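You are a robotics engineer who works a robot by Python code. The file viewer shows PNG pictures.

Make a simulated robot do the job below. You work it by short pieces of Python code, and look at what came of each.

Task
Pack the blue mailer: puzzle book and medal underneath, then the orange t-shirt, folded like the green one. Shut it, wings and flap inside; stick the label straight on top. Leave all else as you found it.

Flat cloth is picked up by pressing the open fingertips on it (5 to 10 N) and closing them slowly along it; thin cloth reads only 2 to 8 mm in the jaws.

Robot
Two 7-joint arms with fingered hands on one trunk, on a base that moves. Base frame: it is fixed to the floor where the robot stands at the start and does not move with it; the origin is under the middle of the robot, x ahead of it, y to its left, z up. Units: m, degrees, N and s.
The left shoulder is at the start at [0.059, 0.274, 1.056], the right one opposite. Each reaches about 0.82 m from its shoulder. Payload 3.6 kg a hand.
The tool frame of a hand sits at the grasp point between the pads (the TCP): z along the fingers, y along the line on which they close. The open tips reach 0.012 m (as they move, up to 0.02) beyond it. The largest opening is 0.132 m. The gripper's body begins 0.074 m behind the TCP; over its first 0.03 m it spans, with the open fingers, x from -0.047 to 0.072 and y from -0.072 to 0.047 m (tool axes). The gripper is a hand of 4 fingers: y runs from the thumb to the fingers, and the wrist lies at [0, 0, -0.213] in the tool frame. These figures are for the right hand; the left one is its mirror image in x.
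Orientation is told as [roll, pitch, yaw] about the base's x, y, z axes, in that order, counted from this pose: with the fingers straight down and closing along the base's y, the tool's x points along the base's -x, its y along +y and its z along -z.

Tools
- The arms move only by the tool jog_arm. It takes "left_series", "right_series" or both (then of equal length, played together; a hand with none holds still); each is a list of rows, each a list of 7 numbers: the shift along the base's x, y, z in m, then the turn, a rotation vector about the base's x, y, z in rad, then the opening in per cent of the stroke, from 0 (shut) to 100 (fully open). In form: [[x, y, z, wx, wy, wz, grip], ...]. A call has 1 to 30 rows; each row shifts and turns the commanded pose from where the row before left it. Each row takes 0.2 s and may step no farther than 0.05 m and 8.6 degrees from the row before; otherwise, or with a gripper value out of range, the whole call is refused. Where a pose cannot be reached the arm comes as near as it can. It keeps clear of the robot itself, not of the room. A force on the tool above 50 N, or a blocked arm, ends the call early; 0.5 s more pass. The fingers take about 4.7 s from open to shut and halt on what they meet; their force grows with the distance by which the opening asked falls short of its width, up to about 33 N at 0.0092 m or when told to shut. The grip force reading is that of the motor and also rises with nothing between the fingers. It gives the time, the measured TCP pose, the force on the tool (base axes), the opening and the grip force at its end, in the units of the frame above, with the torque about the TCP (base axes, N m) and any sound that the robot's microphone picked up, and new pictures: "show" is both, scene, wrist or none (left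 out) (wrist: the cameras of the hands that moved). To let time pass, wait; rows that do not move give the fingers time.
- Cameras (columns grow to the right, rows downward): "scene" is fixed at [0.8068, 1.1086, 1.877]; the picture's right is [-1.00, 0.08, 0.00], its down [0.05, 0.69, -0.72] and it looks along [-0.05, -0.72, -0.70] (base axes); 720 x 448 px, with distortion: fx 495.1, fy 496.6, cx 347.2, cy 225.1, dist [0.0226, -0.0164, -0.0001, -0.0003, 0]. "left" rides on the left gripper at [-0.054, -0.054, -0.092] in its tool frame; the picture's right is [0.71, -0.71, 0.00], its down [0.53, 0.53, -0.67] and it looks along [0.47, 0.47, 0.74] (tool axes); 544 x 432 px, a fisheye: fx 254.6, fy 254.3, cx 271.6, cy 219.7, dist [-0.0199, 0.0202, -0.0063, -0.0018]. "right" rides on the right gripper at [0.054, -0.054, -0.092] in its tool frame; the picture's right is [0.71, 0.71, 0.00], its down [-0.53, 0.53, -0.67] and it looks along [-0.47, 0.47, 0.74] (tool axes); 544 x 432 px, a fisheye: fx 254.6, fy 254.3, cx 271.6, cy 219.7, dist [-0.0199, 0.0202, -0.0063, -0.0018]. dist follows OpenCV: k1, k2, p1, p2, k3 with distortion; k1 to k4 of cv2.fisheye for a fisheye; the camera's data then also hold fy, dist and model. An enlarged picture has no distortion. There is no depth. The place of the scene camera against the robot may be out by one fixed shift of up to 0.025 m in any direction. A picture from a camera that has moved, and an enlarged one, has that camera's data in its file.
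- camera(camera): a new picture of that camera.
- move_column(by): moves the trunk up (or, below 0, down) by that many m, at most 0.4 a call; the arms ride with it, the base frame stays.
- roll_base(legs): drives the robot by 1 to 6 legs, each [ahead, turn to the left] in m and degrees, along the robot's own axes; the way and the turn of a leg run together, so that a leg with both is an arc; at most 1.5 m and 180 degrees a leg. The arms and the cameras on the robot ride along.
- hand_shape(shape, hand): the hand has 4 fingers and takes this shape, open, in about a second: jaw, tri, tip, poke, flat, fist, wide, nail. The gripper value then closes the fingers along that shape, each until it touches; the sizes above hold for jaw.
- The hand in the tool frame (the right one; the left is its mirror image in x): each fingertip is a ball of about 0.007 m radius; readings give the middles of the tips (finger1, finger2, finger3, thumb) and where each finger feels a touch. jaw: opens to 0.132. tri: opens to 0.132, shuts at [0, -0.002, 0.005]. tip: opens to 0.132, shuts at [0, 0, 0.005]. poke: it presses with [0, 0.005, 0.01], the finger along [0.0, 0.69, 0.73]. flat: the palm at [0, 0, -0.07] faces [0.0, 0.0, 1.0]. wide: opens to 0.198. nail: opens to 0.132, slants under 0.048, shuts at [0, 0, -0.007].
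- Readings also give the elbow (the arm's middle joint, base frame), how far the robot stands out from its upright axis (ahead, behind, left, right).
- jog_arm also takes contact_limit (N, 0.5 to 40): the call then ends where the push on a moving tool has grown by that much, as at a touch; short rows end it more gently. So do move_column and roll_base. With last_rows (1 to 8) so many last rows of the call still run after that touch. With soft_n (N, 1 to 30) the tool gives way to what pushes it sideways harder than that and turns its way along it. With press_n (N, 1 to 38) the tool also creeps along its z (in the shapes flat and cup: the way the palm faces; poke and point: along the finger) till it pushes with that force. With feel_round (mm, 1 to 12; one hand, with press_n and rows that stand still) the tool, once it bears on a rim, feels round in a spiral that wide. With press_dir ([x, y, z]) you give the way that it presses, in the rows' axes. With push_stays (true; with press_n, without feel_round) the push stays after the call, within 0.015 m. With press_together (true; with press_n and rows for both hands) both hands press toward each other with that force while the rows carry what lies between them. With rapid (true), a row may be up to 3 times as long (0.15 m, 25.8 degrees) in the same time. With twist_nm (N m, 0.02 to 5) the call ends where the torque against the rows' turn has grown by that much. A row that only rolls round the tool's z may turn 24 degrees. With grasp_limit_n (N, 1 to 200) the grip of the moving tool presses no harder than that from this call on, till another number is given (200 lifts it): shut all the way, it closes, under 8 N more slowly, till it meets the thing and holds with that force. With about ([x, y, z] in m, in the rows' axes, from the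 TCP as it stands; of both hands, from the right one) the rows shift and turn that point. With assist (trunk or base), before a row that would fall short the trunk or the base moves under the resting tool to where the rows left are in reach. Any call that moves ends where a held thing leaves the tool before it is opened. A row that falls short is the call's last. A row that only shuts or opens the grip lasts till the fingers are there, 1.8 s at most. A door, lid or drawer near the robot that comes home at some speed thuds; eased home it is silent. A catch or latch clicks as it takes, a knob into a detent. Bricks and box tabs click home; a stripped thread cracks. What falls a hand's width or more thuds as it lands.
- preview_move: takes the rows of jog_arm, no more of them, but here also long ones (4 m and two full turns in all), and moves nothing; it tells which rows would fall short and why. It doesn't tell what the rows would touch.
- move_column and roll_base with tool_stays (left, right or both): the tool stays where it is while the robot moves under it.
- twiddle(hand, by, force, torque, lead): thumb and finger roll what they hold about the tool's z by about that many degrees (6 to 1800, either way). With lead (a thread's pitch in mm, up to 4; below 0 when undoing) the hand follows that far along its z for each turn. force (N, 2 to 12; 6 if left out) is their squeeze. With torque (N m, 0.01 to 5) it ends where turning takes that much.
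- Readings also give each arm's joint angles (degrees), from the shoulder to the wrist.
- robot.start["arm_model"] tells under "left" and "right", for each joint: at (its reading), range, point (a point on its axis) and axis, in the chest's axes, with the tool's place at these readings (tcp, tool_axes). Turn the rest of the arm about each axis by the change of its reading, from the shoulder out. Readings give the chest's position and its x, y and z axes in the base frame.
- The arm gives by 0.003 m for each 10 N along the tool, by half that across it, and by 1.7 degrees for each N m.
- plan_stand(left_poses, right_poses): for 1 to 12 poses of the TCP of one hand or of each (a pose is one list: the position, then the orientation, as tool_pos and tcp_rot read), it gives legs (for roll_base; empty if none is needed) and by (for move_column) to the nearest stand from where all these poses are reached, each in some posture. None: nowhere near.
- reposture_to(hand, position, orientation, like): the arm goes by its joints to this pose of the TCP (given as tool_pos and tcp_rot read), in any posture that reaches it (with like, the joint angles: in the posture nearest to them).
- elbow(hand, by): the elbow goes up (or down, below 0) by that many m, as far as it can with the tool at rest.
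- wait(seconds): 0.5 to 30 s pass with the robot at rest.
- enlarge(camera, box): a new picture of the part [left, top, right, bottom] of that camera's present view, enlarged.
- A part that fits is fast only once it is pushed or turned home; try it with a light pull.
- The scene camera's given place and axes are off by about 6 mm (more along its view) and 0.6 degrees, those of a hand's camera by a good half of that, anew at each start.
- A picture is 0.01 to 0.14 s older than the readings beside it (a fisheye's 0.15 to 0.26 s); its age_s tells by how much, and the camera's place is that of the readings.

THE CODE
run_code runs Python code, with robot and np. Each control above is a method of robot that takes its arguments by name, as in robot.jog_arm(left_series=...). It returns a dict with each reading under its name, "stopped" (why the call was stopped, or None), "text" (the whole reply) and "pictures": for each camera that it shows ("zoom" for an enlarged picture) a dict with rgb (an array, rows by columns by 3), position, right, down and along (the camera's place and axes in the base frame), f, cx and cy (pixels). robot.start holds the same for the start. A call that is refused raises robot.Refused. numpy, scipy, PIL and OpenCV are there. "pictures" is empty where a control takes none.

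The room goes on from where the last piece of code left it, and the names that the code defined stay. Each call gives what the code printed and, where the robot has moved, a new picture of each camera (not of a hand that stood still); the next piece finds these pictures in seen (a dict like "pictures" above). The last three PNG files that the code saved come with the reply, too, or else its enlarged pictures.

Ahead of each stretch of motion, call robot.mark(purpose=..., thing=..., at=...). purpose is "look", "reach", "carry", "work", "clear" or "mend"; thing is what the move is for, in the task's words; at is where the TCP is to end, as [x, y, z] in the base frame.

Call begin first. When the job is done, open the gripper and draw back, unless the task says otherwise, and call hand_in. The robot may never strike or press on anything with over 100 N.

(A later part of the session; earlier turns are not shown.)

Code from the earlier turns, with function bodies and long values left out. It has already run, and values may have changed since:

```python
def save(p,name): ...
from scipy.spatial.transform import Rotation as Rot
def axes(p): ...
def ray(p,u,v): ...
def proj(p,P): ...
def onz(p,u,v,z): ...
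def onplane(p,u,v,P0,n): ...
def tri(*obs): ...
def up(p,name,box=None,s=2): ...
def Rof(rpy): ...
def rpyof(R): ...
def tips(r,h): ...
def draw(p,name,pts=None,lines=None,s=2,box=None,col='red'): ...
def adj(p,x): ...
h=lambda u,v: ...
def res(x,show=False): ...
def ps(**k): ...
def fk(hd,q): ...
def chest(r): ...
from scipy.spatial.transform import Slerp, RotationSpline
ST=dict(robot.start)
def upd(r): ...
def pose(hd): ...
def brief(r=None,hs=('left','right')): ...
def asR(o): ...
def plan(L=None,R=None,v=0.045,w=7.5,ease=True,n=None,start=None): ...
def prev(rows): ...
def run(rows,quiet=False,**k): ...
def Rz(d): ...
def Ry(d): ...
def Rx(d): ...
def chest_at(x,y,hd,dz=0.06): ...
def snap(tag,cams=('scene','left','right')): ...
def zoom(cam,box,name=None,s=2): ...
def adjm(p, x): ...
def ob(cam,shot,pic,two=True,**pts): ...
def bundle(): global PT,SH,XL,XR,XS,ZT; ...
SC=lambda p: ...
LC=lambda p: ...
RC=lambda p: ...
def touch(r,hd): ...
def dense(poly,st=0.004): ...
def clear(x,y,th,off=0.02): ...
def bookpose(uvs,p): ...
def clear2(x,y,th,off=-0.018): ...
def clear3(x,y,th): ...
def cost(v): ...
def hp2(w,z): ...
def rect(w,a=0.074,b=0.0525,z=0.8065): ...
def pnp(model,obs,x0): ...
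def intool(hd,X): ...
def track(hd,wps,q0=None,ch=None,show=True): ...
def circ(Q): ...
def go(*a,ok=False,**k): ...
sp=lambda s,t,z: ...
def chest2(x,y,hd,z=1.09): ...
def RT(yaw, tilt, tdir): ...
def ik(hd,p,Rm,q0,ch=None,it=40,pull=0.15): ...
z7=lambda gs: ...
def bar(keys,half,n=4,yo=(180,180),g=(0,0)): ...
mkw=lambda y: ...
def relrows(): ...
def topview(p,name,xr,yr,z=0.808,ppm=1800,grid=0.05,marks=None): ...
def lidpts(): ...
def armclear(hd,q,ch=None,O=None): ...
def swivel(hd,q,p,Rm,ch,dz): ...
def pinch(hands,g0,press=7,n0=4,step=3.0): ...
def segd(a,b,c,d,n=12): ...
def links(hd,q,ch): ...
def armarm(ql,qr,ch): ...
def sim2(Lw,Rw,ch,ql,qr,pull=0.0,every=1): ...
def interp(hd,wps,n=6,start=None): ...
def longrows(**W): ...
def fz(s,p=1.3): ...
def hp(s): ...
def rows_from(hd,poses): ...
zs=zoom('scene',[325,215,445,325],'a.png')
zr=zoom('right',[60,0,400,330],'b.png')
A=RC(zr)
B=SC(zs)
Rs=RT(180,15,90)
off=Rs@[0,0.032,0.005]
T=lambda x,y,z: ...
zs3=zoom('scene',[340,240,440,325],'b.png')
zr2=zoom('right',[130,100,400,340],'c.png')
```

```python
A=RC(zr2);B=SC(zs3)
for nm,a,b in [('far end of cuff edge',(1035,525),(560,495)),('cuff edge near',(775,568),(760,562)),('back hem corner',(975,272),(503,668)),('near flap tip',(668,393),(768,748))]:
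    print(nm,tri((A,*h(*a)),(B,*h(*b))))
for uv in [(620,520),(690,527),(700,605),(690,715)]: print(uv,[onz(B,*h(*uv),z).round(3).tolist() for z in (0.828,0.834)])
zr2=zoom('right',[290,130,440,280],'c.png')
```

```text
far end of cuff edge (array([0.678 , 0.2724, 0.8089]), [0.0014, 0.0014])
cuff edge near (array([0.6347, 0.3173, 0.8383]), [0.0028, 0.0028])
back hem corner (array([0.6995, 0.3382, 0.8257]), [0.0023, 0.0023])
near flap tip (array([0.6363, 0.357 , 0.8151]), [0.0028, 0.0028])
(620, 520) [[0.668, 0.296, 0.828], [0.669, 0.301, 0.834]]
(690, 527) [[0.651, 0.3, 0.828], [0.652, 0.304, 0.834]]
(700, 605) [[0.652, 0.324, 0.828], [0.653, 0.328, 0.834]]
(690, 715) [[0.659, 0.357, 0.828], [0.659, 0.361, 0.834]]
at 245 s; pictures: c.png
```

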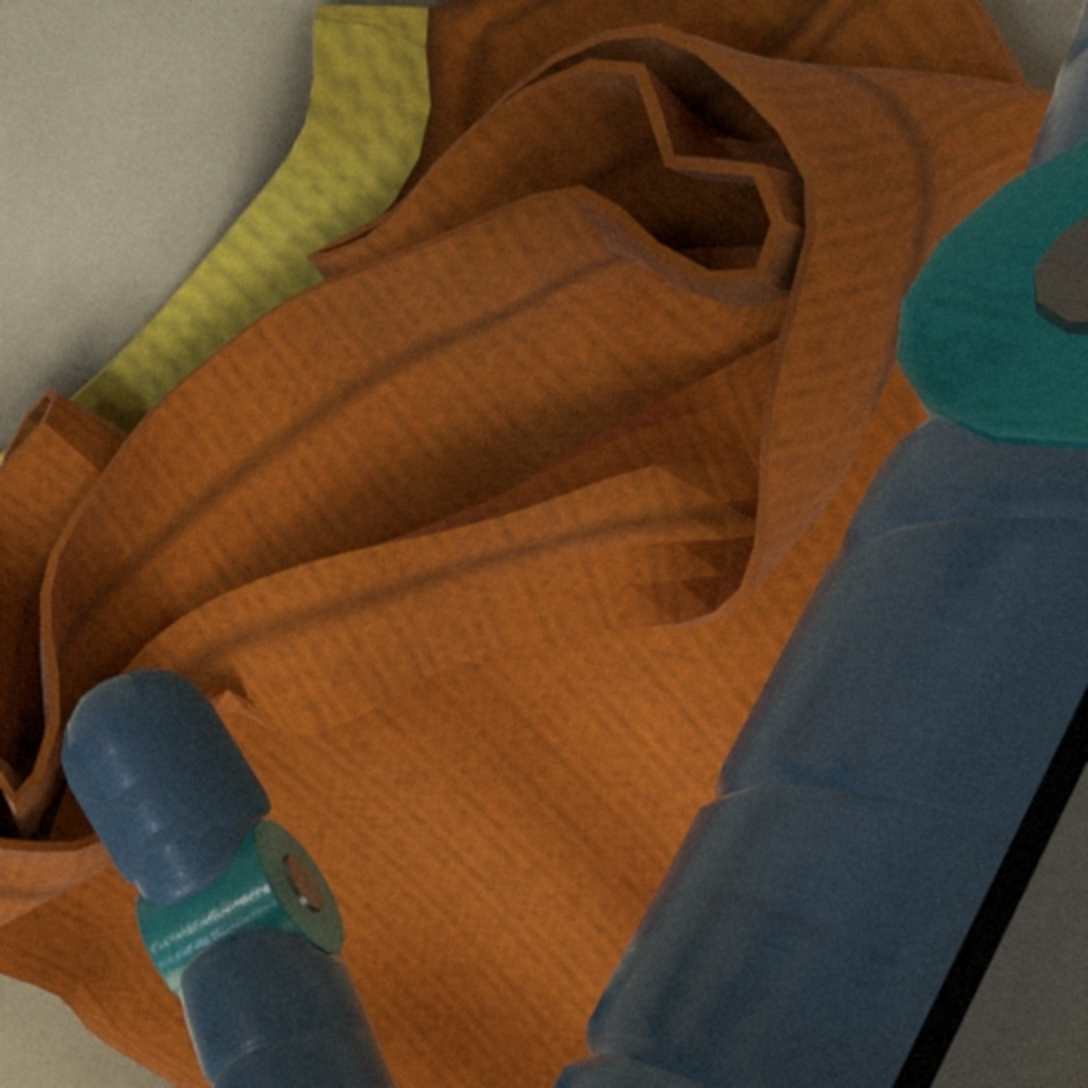

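```python
robot.mark(purpose='mend',thing='orange t-shirt',at=T(0.655,0.362,0.835).round(3).tolist())
r=go(R=[(T(0.675,0.285,0.875),Rs,40),(T(0.697,0.258,0.855),Rs,40),(T(0.694,0.268,0.835),Rs,40),(T(0.675,0.31,0.833),Rs,40),(T(0.658,0.357,0.828),Rs,40),(T(0.656,0.366,0.846),Rs,40),(T(0.657,0.345,0.875),Rs,40)],v=0.018)
robot.mark(purpose='reach',thing='orange t-shirt',at=[0.661,0.162,0.82])
r=go(R=[((0.66,0.25,0.893),RT(180,11,90),40),((0.661,0.162,0.862),RT(180,8,90),40)])
zs3=zoom('scene',[335,225,440,325],'b.png')
zr2=zoom('right',[60,0,400,330],'c.png')
```

```text
rows 18 every row is in reach
right fingertips at the last pose, as now bent (base frame): [[0.753, 0.373, 0.898], [0.657, 0.344, 0.874], [0.565, 0.373, 0.894], [0.657, 0.407, 0.891]]
t 249.4 stopped: None base [0.2699, 0.0026, 34.1]
  right [0.6568, 0.3742, 0.8885] [-14.9, 0.1, -179.7] F [-0.2, -0.1, -1.1] gap 0.05 gf 0.0 q [112.2, 10.1, -106.9, 58.9, -56.9, 54.3, 5.3]
  * right joints allow a turn about the tool's z of [70.0, -180.0]
rows 7 every row is in reach
right fingertips at the last pose, as now bent (base frame): [[0.757, 0.161, 0.872], [0.661, 0.131, 0.852], [0.569, 0.162, 0.868], [0.661, 0.195, 0.861]]
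t 251.4 stopped: None base [0.2699, 0.0026, 34.1]
  right [0.661, 0.1622, 0.8617] [-8.0, -0.3, 179.8] F [0.2, 0.1, -0.5] gap 0.05 gf 0.0 q [122.2, 37.0, -122.5, 111.4, -69.4, 37.4, 24.2]
  * right joints allow a turn about the tool's z of [190.0, -200.0]
at 251 s; pictures: scene, right, b.png, c.png
```

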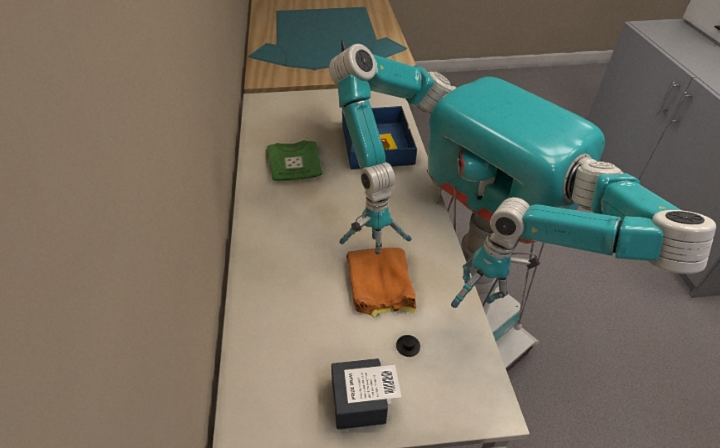

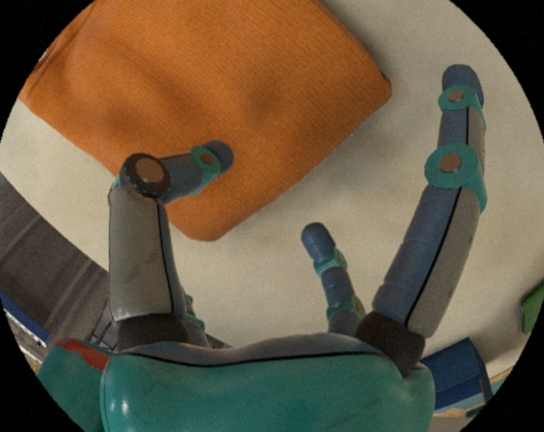

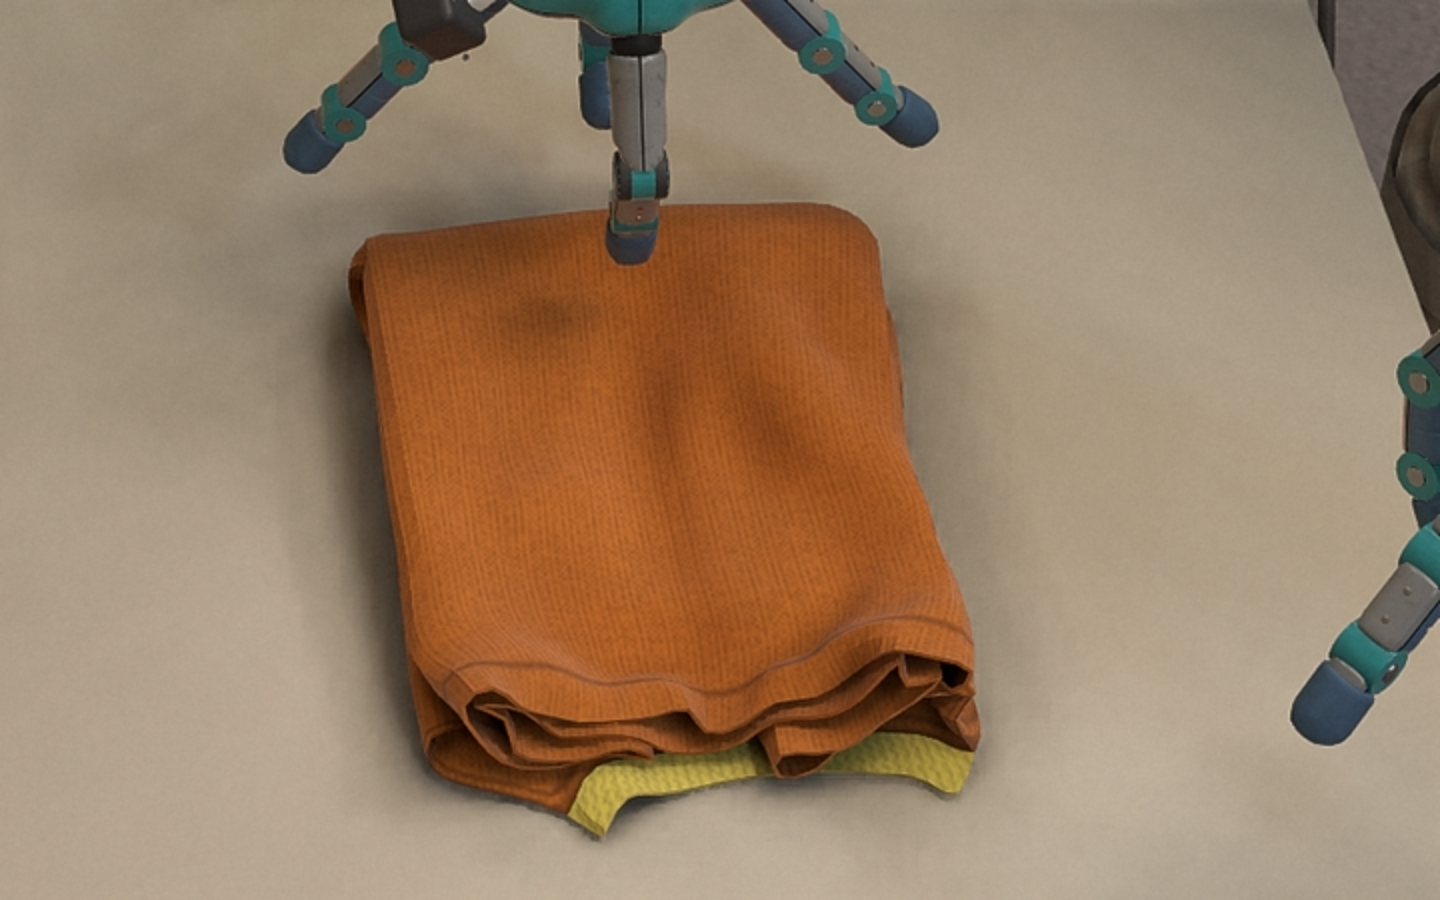

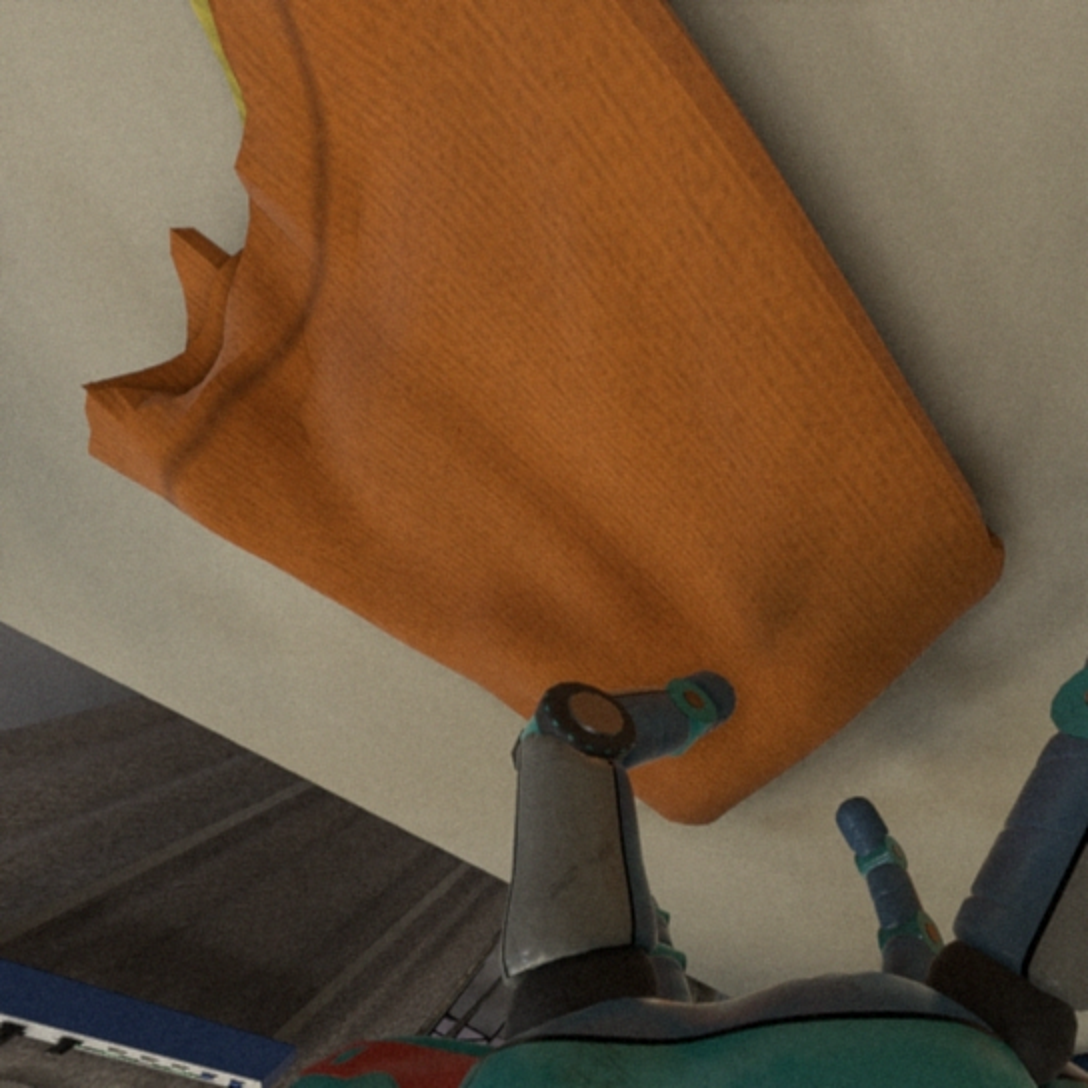

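```python
A=RC(zr2);B=SC(zs3)
for P,uvs in((A,[(900,673),(860,712),(820,745),(780,775)]),(B,[(500,222),(580,212),(680,204),(780,203)])):
    for uv in uvs: print([onz(P,*h(*uv),z).round(4).tolist() for z in (0.82,0.835)])
topview(A,'a.png',(0.54,0.78),(0.08,0.40),z=0.822,ppm=3000,grid=0.02,marks=list(tips(ST,'right')))
```

```text
[[0.7022, 0.152, 0.82], [0.7037, 0.1574, 0.835]]
[[0.6817, 0.1498, 0.82], [0.6854, 0.1554, 0.835]]
[[0.6598, 0.1493, 0.82], [0.6658, 0.155, 0.835]]
[[0.6356, 0.15, 0.82], [0.6443, 0.1556, 0.835]]
[[0.6984, 0.1437, 0.82], [0.7001, 0.1575, 0.835]]
[[0.6725, 0.1414, 0.82], [0.6746, 0.1553, 0.835]]
[[0.6402, 0.1405, 0.82], [0.6428, 0.1544, 0.835]]
[[0.6083, 0.1427, 0.82], [0.6113, 0.1566, 0.835]]
at 251 s; pictures: a.png
```

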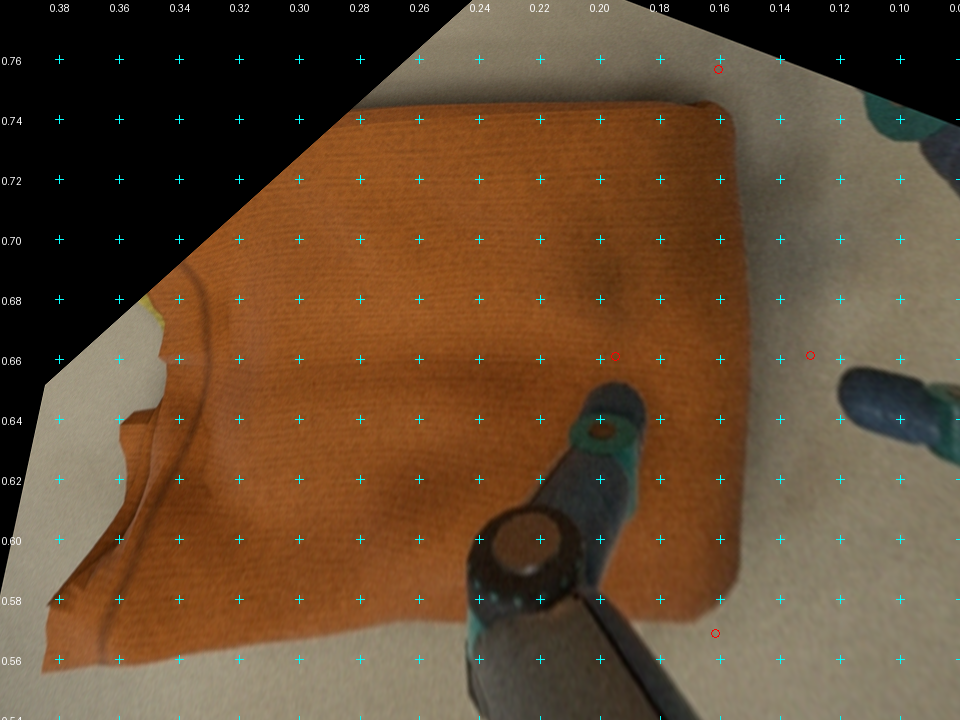

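```python
r=go(R=[((0.660,0.165,0.8235),RT(180,3,90),40)],v=0.01)
robot.mark(purpose='work',thing='orange t-shirt',at=[0.66,0.165,0.815])
r=pinch(['right'],40)
zs3=zoom('scene',[335,215,440,325],'b.png')
zr2=zoom('right',[130,80,420,340],'c.png')
```

```text
rows 6 every row is in reach
right fingertips at the last pose, as now bent (base frame): [[0.756, 0.165, 0.834], [0.66, 0.133, 0.816], [0.568, 0.165, 0.83], [0.66, 0.197, 0.82]]
t 252.9 stopped: None base [0.2699, 0.0026, 34.1]
  right [0.6606, 0.1651, 0.8236] [-3.2, 0.2, -179.8] F [0.3, -0.7, 0.0] gap 0.0504 gf 0.0 q [117.8, 31.1, -123.0, 105.9, -69.0, 39.8, 23.4]
  * right joints allow a turn about the tool's z of [190.0, -200.0]
t 259.2 stopped: None base [0.2699, 0.0026, 34.1]
  right [0.6601, 0.1664, 0.8167] [-3.3, 0.2, -179.8] F [0.4, 0.3, 6.8] gap 0.0147 gf 32.6 q [117.1, 30.4, -123.4, 105.4, -69.9, 39.2, 24.1]
  * left_mean force [-0.14, -0.35, -0.19]
  * right_mean force [0.36, -0.01, 5.96]
  * right joints allow a turn about the tool's z of [190.0, -200.0]
[[0.0841, 0.0001, 0.0004], [0.0002, 0.0048, 0.0], [-0.076, -0.001, 0.0036], [0.0001, -0.0085, 0.0015]]
at 260 s; pictures: scene, right, b.png, c.png
```

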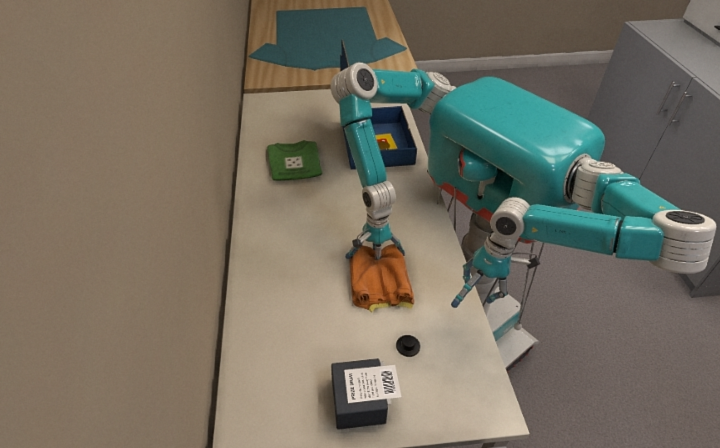

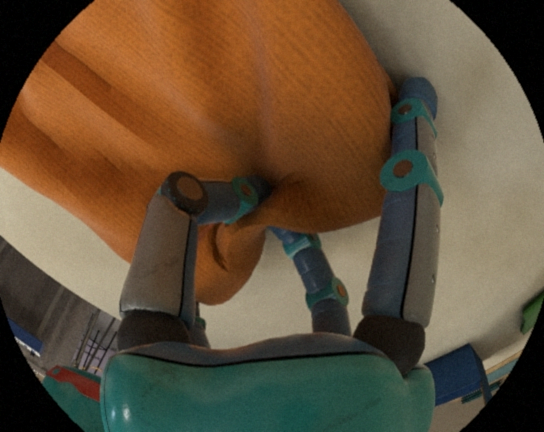

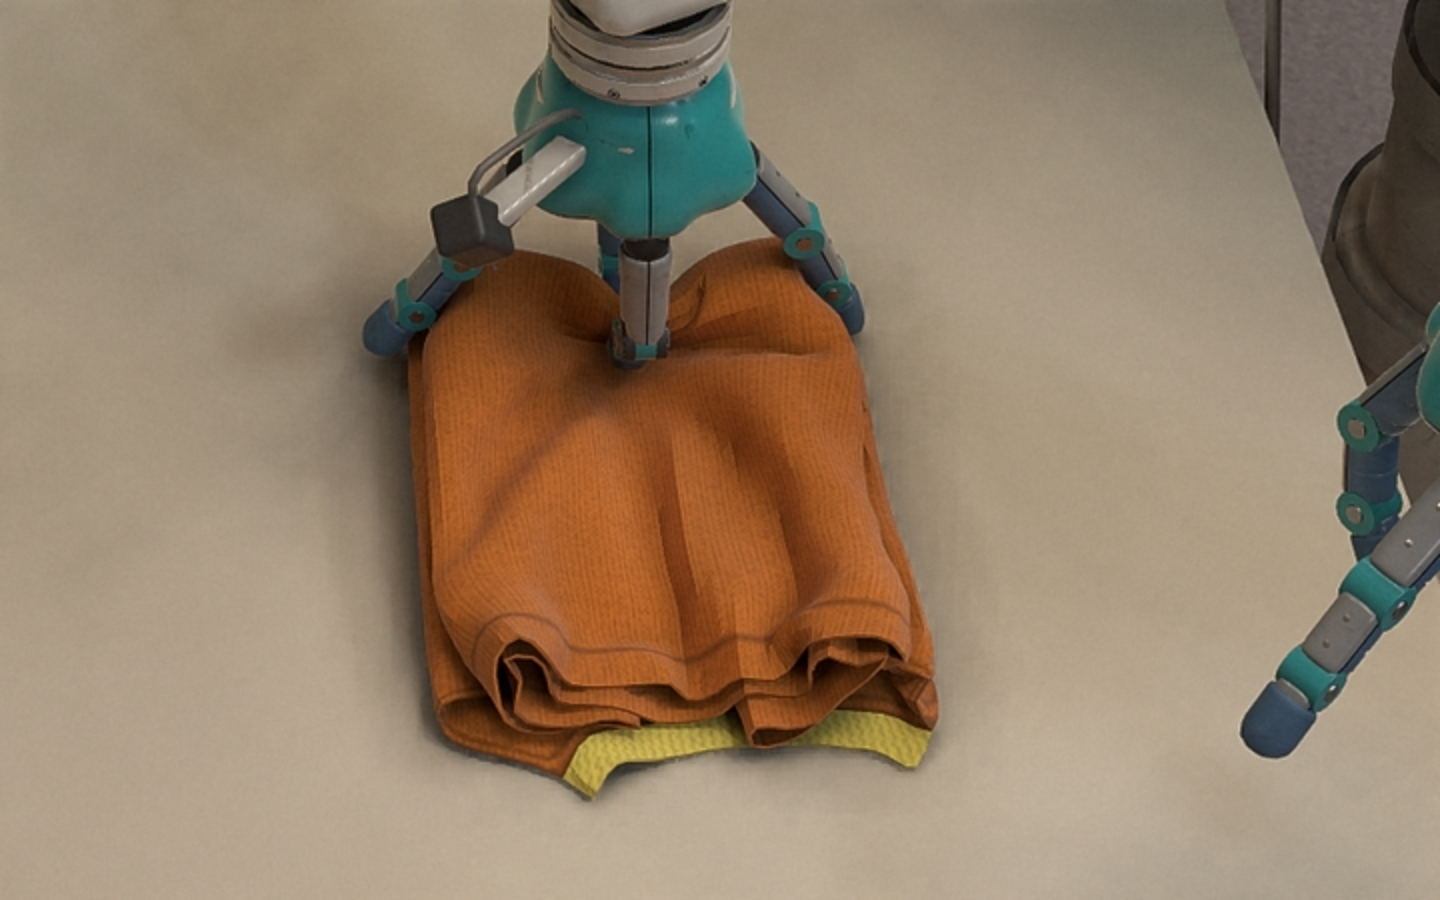

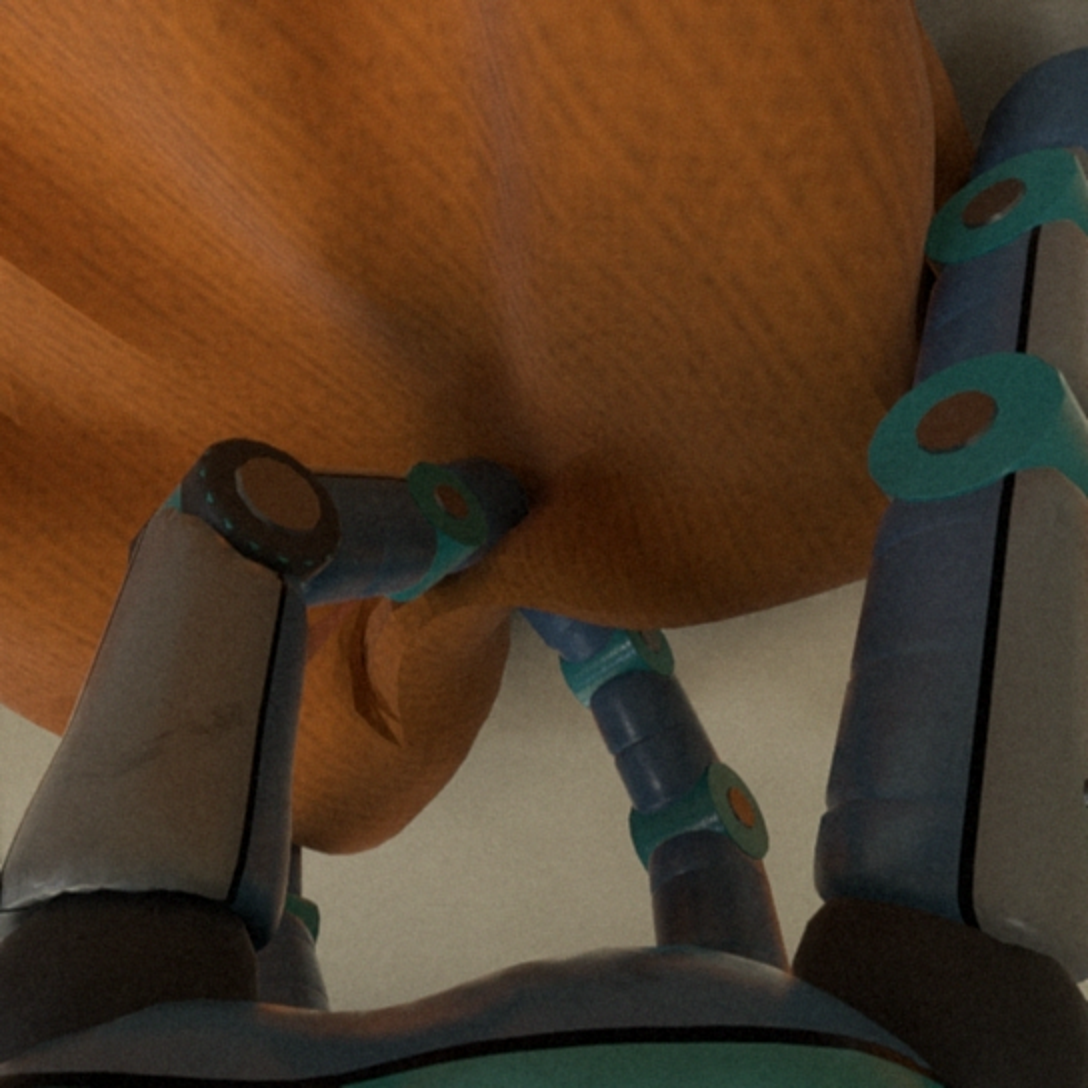

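```python
def trk(hd,wps,q,ch,pull=0.15,O=None):
    c,C=ch; t,Rt,_,_=fk(hd,q); p=c+C@t; Rm=C@Rt
    for w in wps:
        pp=np.array(w[0],float); rr=asR(w[1]); n=int(max(np.linalg.norm(pp-p)/0.04,Rot.from_matrix(rr@Rm.T).magnitude()/0.13))+1; sl=Slerp([0,1],Rot.from_matrix([Rm,rr])); em=0; cl=9
        for s in np.linspace(0,1,n+1)[1:]:
            q,e,el=ik(hd,p+(pp-p)*s,sl(s).as_matrix(),q,ch,pull=pull); em=max(em,e); cl=min(cl,armclear(hd,q,ch,O).min())
        print(hd[0],pp.round(3),rpyof(rr).round(0),'q',q.round(0),'err',round(em,4),'elb',el.round(2),'lid',cl)
        p,Rm=pp,rr
    return q
lift=[((0.657,0.165,0.90),RT(180,5,90),0),((0.645,0.15,1.02),RT(188,5,90),0),((0.63,0.12,1.10),RT(200,5,90),0)]
q1=trk('right',lift,ST['right_joint angles'],chest(ST))
for Hh in (10,0,-10):
    ch=chest2(0.262,0.01,Hh); print('H',Hh); c,C=ch; t,Rt,_,_=fk('right',q1); print((c+C@t).round(3),rpyof(C@Rt).round())
    trk('right',[((0.591,-0.25,1.105),RT(181.5,0,-90)),((0.591,-0.485,1.09),RT(181.5,10,-90)),((0.591,-0.45,1.0),RT(181.5,15,-90)),((0.591,-0.31,0.865),RT(181.5,25,-90))],q1,ch)
```

```text
r [0.657 0.165 0.9  ] [ -5.   0. 180.] q [106.  44. -96. 110. -79.  65.  28.] err 0.0 elb [ 0.75 -0.11  1.21] lid 0.08
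r [0.645 0.15  1.02 ] [  -5.    1. -172.] q [109.  50. -78. 110. -70.  83.  19.] err 0.0 elb [ 0.75 -0.14  1.24] lid 0.068
r [0.63 0.12 1.1 ] [  -5.    2. -160.] q [116.  55. -73. 110. -60.  90.   7.] err 0.0 elb [ 0.74 -0.17  1.27] lid 0.067
H 10
[ 0.638 -0.027  1.1  ] [ -5.   2. 176.]
r [ 0.591 -0.25   1.105] [   0.    0. -178.] q [113.  97. -70. 130. -50. 102. -19.] err 0.0 elb [ 0.49 -0.51  1.24] lid 0.066
r [ 0.591 -0.485  1.09 ] [  10.   -0. -179.] q [ 92. 127. -67. 119. -71. 109. -68.] err 0.0 elb [ 0.33 -0.55  1.21] lid 0.066
r [ 0.591 -0.45   1.   ] [  15.   -0. -179.] q [ 86. 126. -75. 134. -79.  95. -54.] err 0.0 elb [ 0.35 -0.55  1.21] lid 0.068
r [ 0.591 -0.31   0.865] [  25.   -1. -179.] q [  52.   78.  -55.  143. -100.  112.   -5.] err 0.0136 elb [ 0.55 -0.51  1.08] lid 0.053
H 0
[ 0.625 -0.091  1.1  ] [ -5.   2. 166.]
r [ 0.591 -0.25   1.105] [   0.    0. -178.] q [114.  82. -73. 122. -54.  99. -24.] err 0.0 elb [ 0.46 -0.5   1.26] lid 0.066
r [ 0.591 -0.485  1.09 ] [  10.   -0. -179.] q [102. 108. -75. 113. -73. 109. -65.] err 0.0 elb [ 0.34 -0.56  1.22] lid 0.066
r [ 0.591 -0.45   1.   ] [  15.   -0. -179.] q [ 94. 106. -79. 127. -82.  97. -51.] err 0.0 elb [ 0.35 -0.56  1.21] lid 0.068
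r [ 0.591 -0.31   0.865] [  25.   -1. -179.] q [ 89.  69. -94. 135. -97.  95.  -7.] err 0.0 elb [ 0.53 -0.48  1.16] lid 0.063
H -10
[ 0.602 -0.153  1.1  ] [ -5.   2. 156.]
r [ 0.591 -0.25   1.105] [   0.    0. -178.] q [115.  68. -75. 112. -57.  97. -31.] err 0.0 elb [ 0.43 -0.49  1.27] lid 0.066
r [ 0.591 -0.485  1.09 ] [  10.   -0. -179.] q [108.  91. -82. 104. -75. 105. -67.] err 0.0 elb [ 0.33 -0.55  1.23] lid 0.066
r [ 0.591 -0.45   1.   ] [  15.   -0. -179.] q [ 99.  88. -84. 117. -83.  96. -53.] err 0.0 elb [ 0.35 -0.55  1.21] lid 0.068
r [ 0.591 -0.31   0.865] [  25.   -1. -179.] q [ 94.  56. -95. 124. -96.  93. -15.] err 0.0 elb [ 0.5  -0.47  1.16] lid 0.063
at 260 s; pictures: none, as the robot has not moved
```

```python
robot.mark(purpose='carry',thing='orange t-shirt',at=[0.63,0.12,1.10])
r=go(R=[((0.658,0.165,0.90),RT(180,3,90),0),((0.648,0.155,1.02),RT(183,1,90),0),((0.63,0.125,1.10),RT(198,0,90),0)],v=0.025)
zs3=zoom('scene',[320,150,470,290],'b.png')
zl=zoom('left',[0,180,240,430],'c.png')
```

```text
rows 14 every row is in reach
right fingertips at the last pose, as now bent (base frame): [[0.707, 0.149, 1.096], [0.632, 0.12, 1.098], [0.558, 0.101, 1.093], [0.627, 0.133, 1.095]]
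t 263.0 stopped: None base [0.2699, 0.0026, 34.1]
  right [0.6304, 0.1245, 1.0975] [0.2, 0.0, -162.0] F [0.3, -0.4, -1.1] gap 0.0147 gf 32.9 q [138.4, 51.3, -102.1, 105.3, -44.6, 78.6, -4.7]
  * right joints allow a turn about the tool's z of [210.0, -190.0]
at 263 s; pictures: scene, right, b.png, c.png
```

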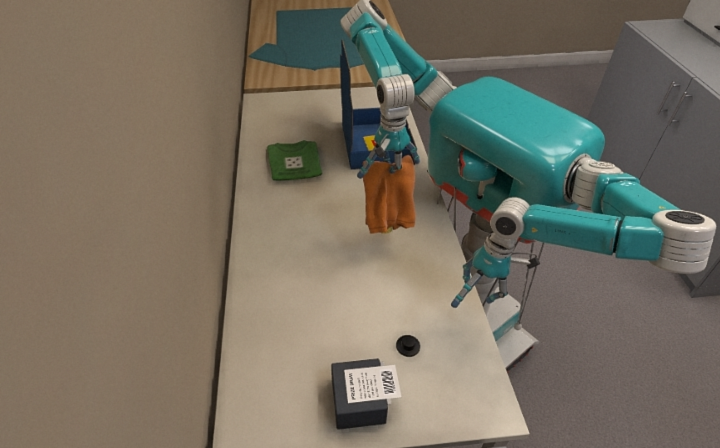

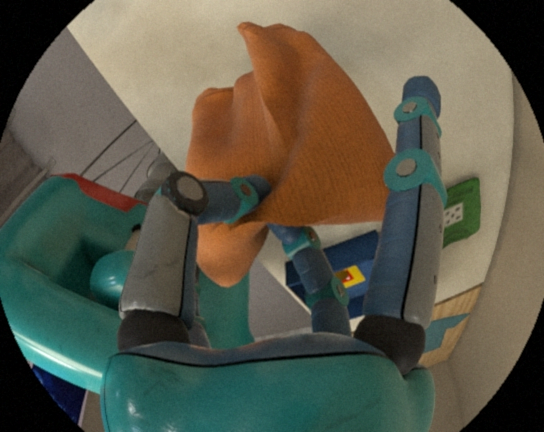

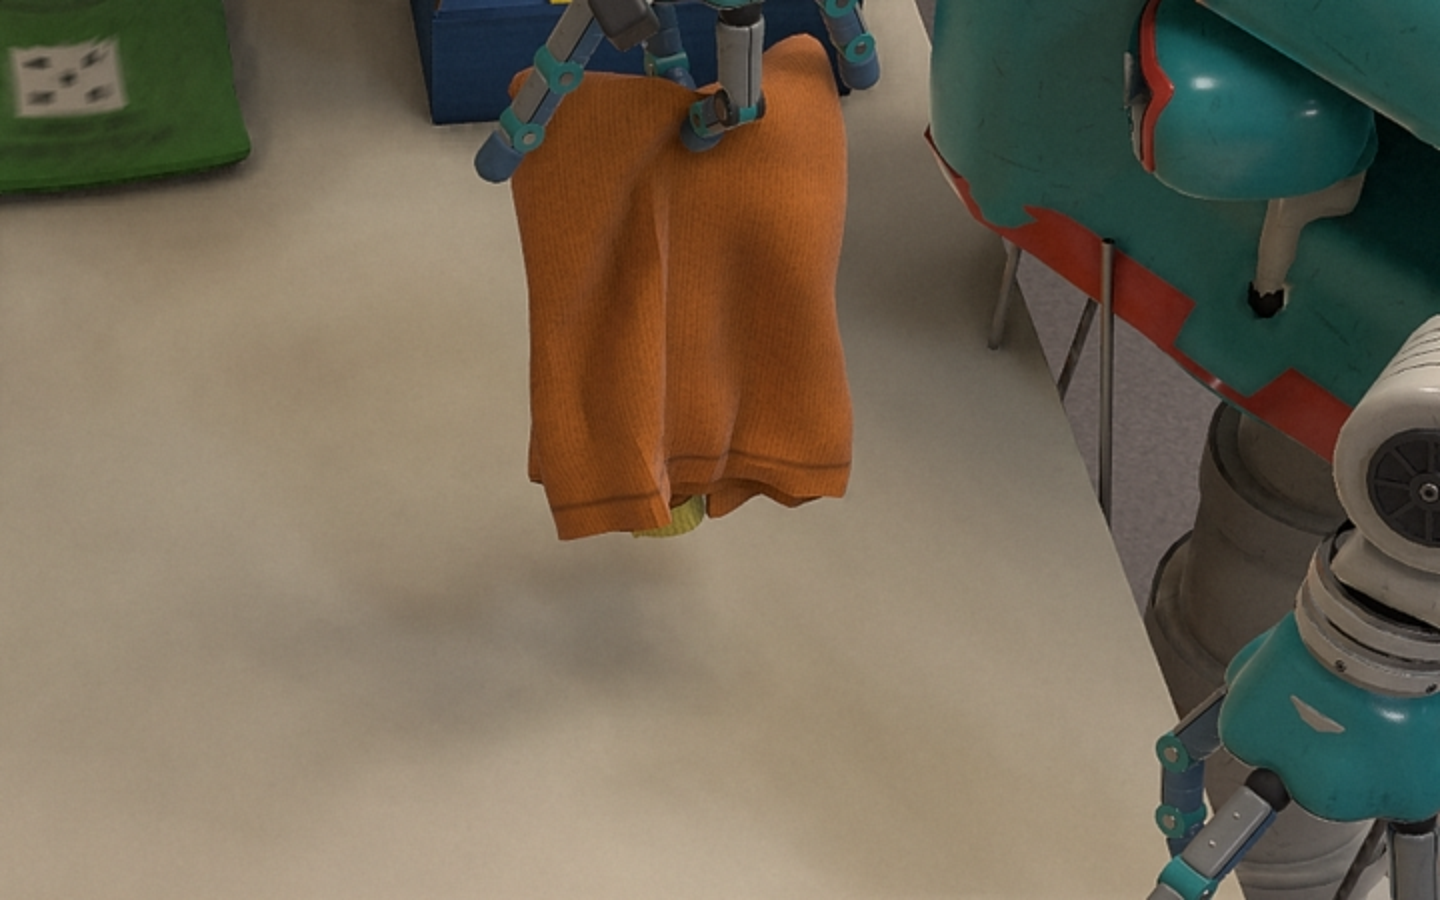

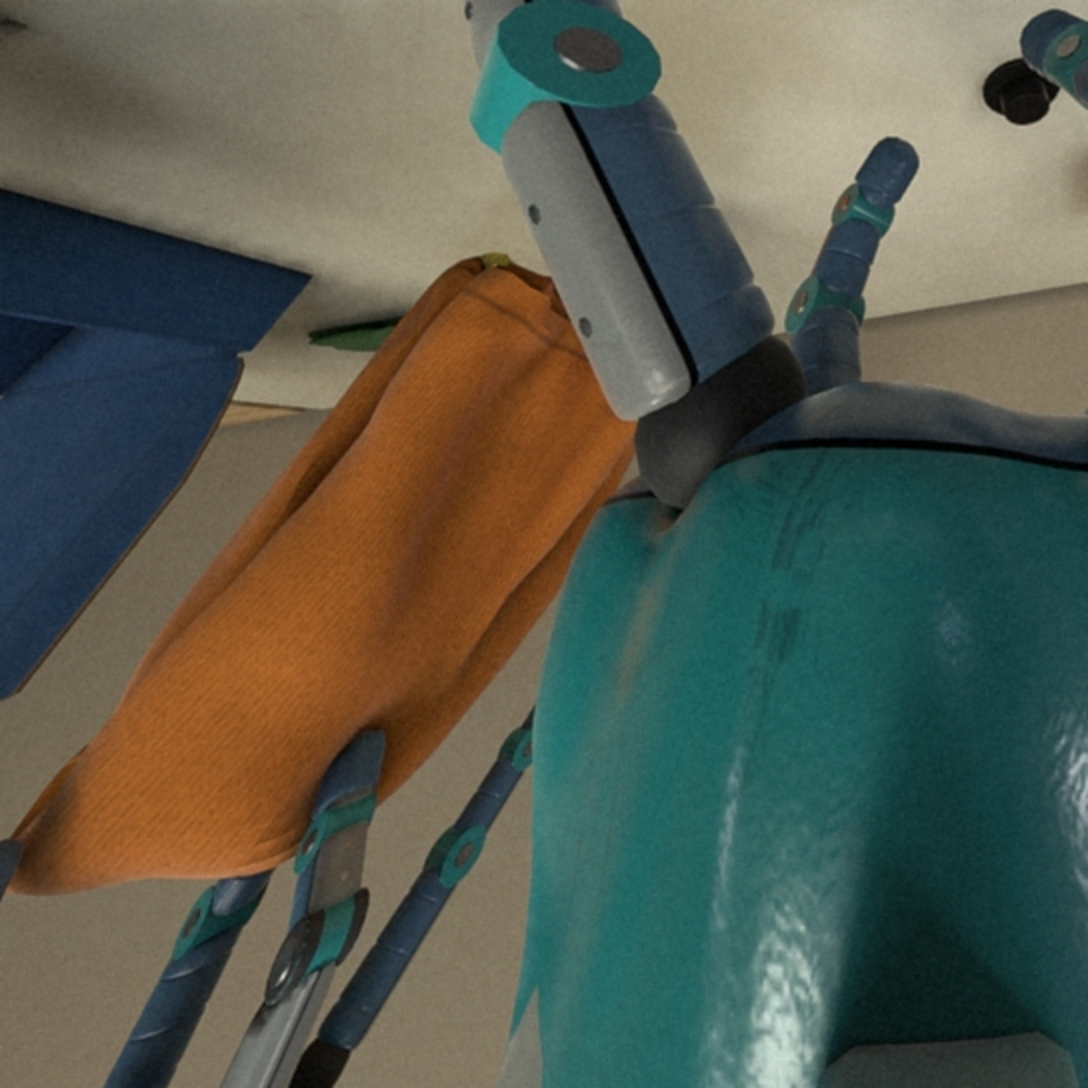

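```python
A=LC(zl);B=SC(zs3)
print(tri((A,*h(482,268)),(B,*h(847,497))),tri((A,*h(10,885)),(B,*h(810,35))))
robot.mark(purpose='carry',thing='orange t-shirt',at=[0.591,-0.47,1.10])
r=upd(robot.roll_base(legs=[[0,-36]])); brief(r)
```

```text
(array([0.5578, 0.1544, 0.9152]), [0.0046, 0.0046]) (array([0.5778, 0.0792, 1.0981]), [0.0006, 0.0006])
t 266.1 stopped: None base [0.2697, 0.0286, -2.0]
  left [0.67, 0.2574, 0.9607] [1.1, 10.2, 179.0] F [-0.4, -0.3, 0.0] gap 0.0444 gf 0.1 q [107.6, 76.9, -93.1, 129.9, 97.6, -72.3, -15.8]
  right [0.6337, -0.0825, 1.0969] [0.3, 0.0, 162.0] F [0.0, -0.7, -0.7] gap 0.0147 gf 33.2 q [138.3, 51.5, -102.1, 105.6, -44.7, 78.6, -4.6]
at 266 s; pictures: scene, right, left
```

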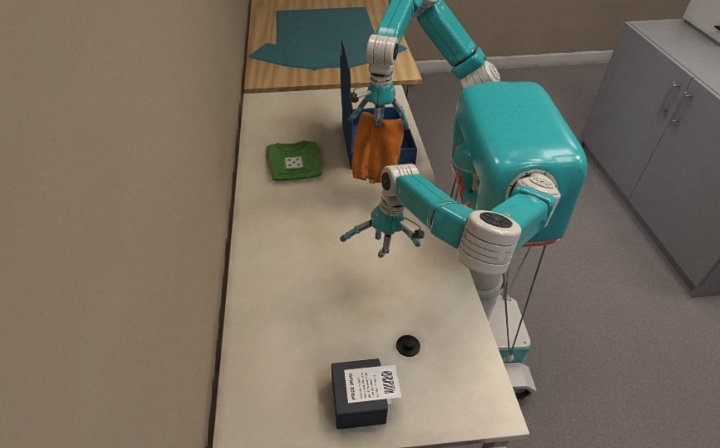

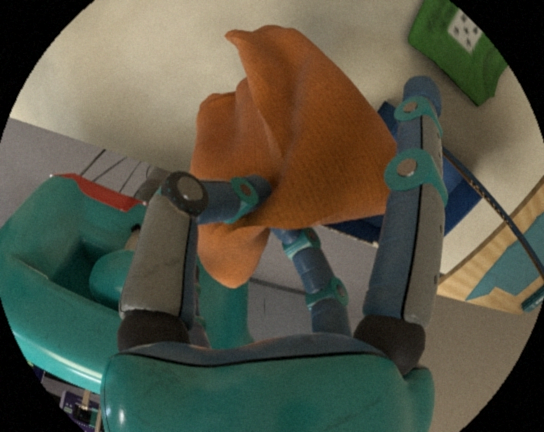

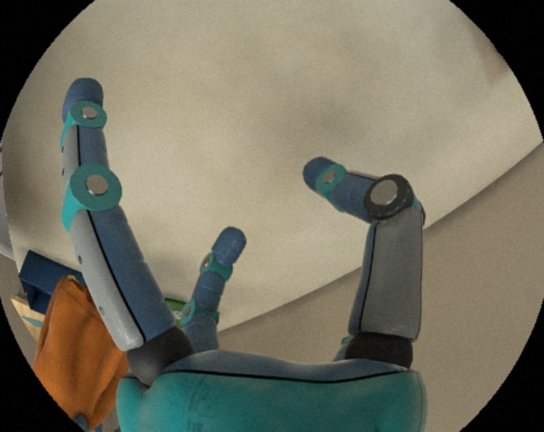

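```python
wp=[((0.595,-0.16,1.10),RT(175,0,-90),0),((0.589,-0.35,1.10),RT(181.5,3,-90),0),((0.594,-0.53,1.095),RT(181.5,8,-90),0),((0.596,-0.585,1.06),RT(181.5,12,-90),0)]
trk('right',wp,ST['right_joint angles'],chest(ST),pull=0)
robot.mark(purpose='carry',thing='orange t-shirt',at=[0.591,-0.315,0.862])
r=go(R=wp,v=0.035)
zs3=zoom('scene',[320,40,450,180],'b.png')
zr2=zoom('right',[100,0,460,340],'c.png')
```

```text
r [ 0.595 -0.16   1.1  ] [  0.   0. 175.] q [ 138.   68. -101.  119.  -47.   82.  -18.] err 0.0 elb [ 0.46 -0.42  1.33] lid 0.101
r [ 0.589 -0.35   1.1  ] [   3.   -0. -179.] q [ 136.   97. -105.  120.  -59.   99.  -47.] err 0.0 elb [ 0.37 -0.52  1.26] lid 0.064
r [ 0.594 -0.53   1.095] [   8.   -0. -179.] q [ 133.  109. -109.  102.  -78.  108.  -79.] err 0.0 elb [ 0.32 -0.54  1.22] lid 0.069
r [ 0.596 -0.585  1.06 ] [  12.   -0. -179.] q [ 129.  112. -113.   98.  -85.  102.  -87.] err 0.0 elb [ 0.31 -0.55  1.21] lid 0.072
rows 17 every row is in reach
right fingertips at the last pose, as now bent (base frame): [[0.679, -0.583, 1.059], [0.596, -0.589, 1.061], [0.52, -0.588, 1.057], [0.596, -0.577, 1.057]]
t 270.0 stopped: None base [0.2696, 0.0286, -2.0]
  right [0.596, -0.5848, 1.0593] [12.0, -0.3, -178.8] F [0.4, -0.7, -1.1] gap 0.0147 gf 33.3 q [119.6, 111.6, -103.8, 98.6, -84.8, 102.0, -86.7]
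  * right joints allow a turn about the tool's z of [260.0, -80.0]
at 271 s; pictures: scene, right, b.png, c.png
```

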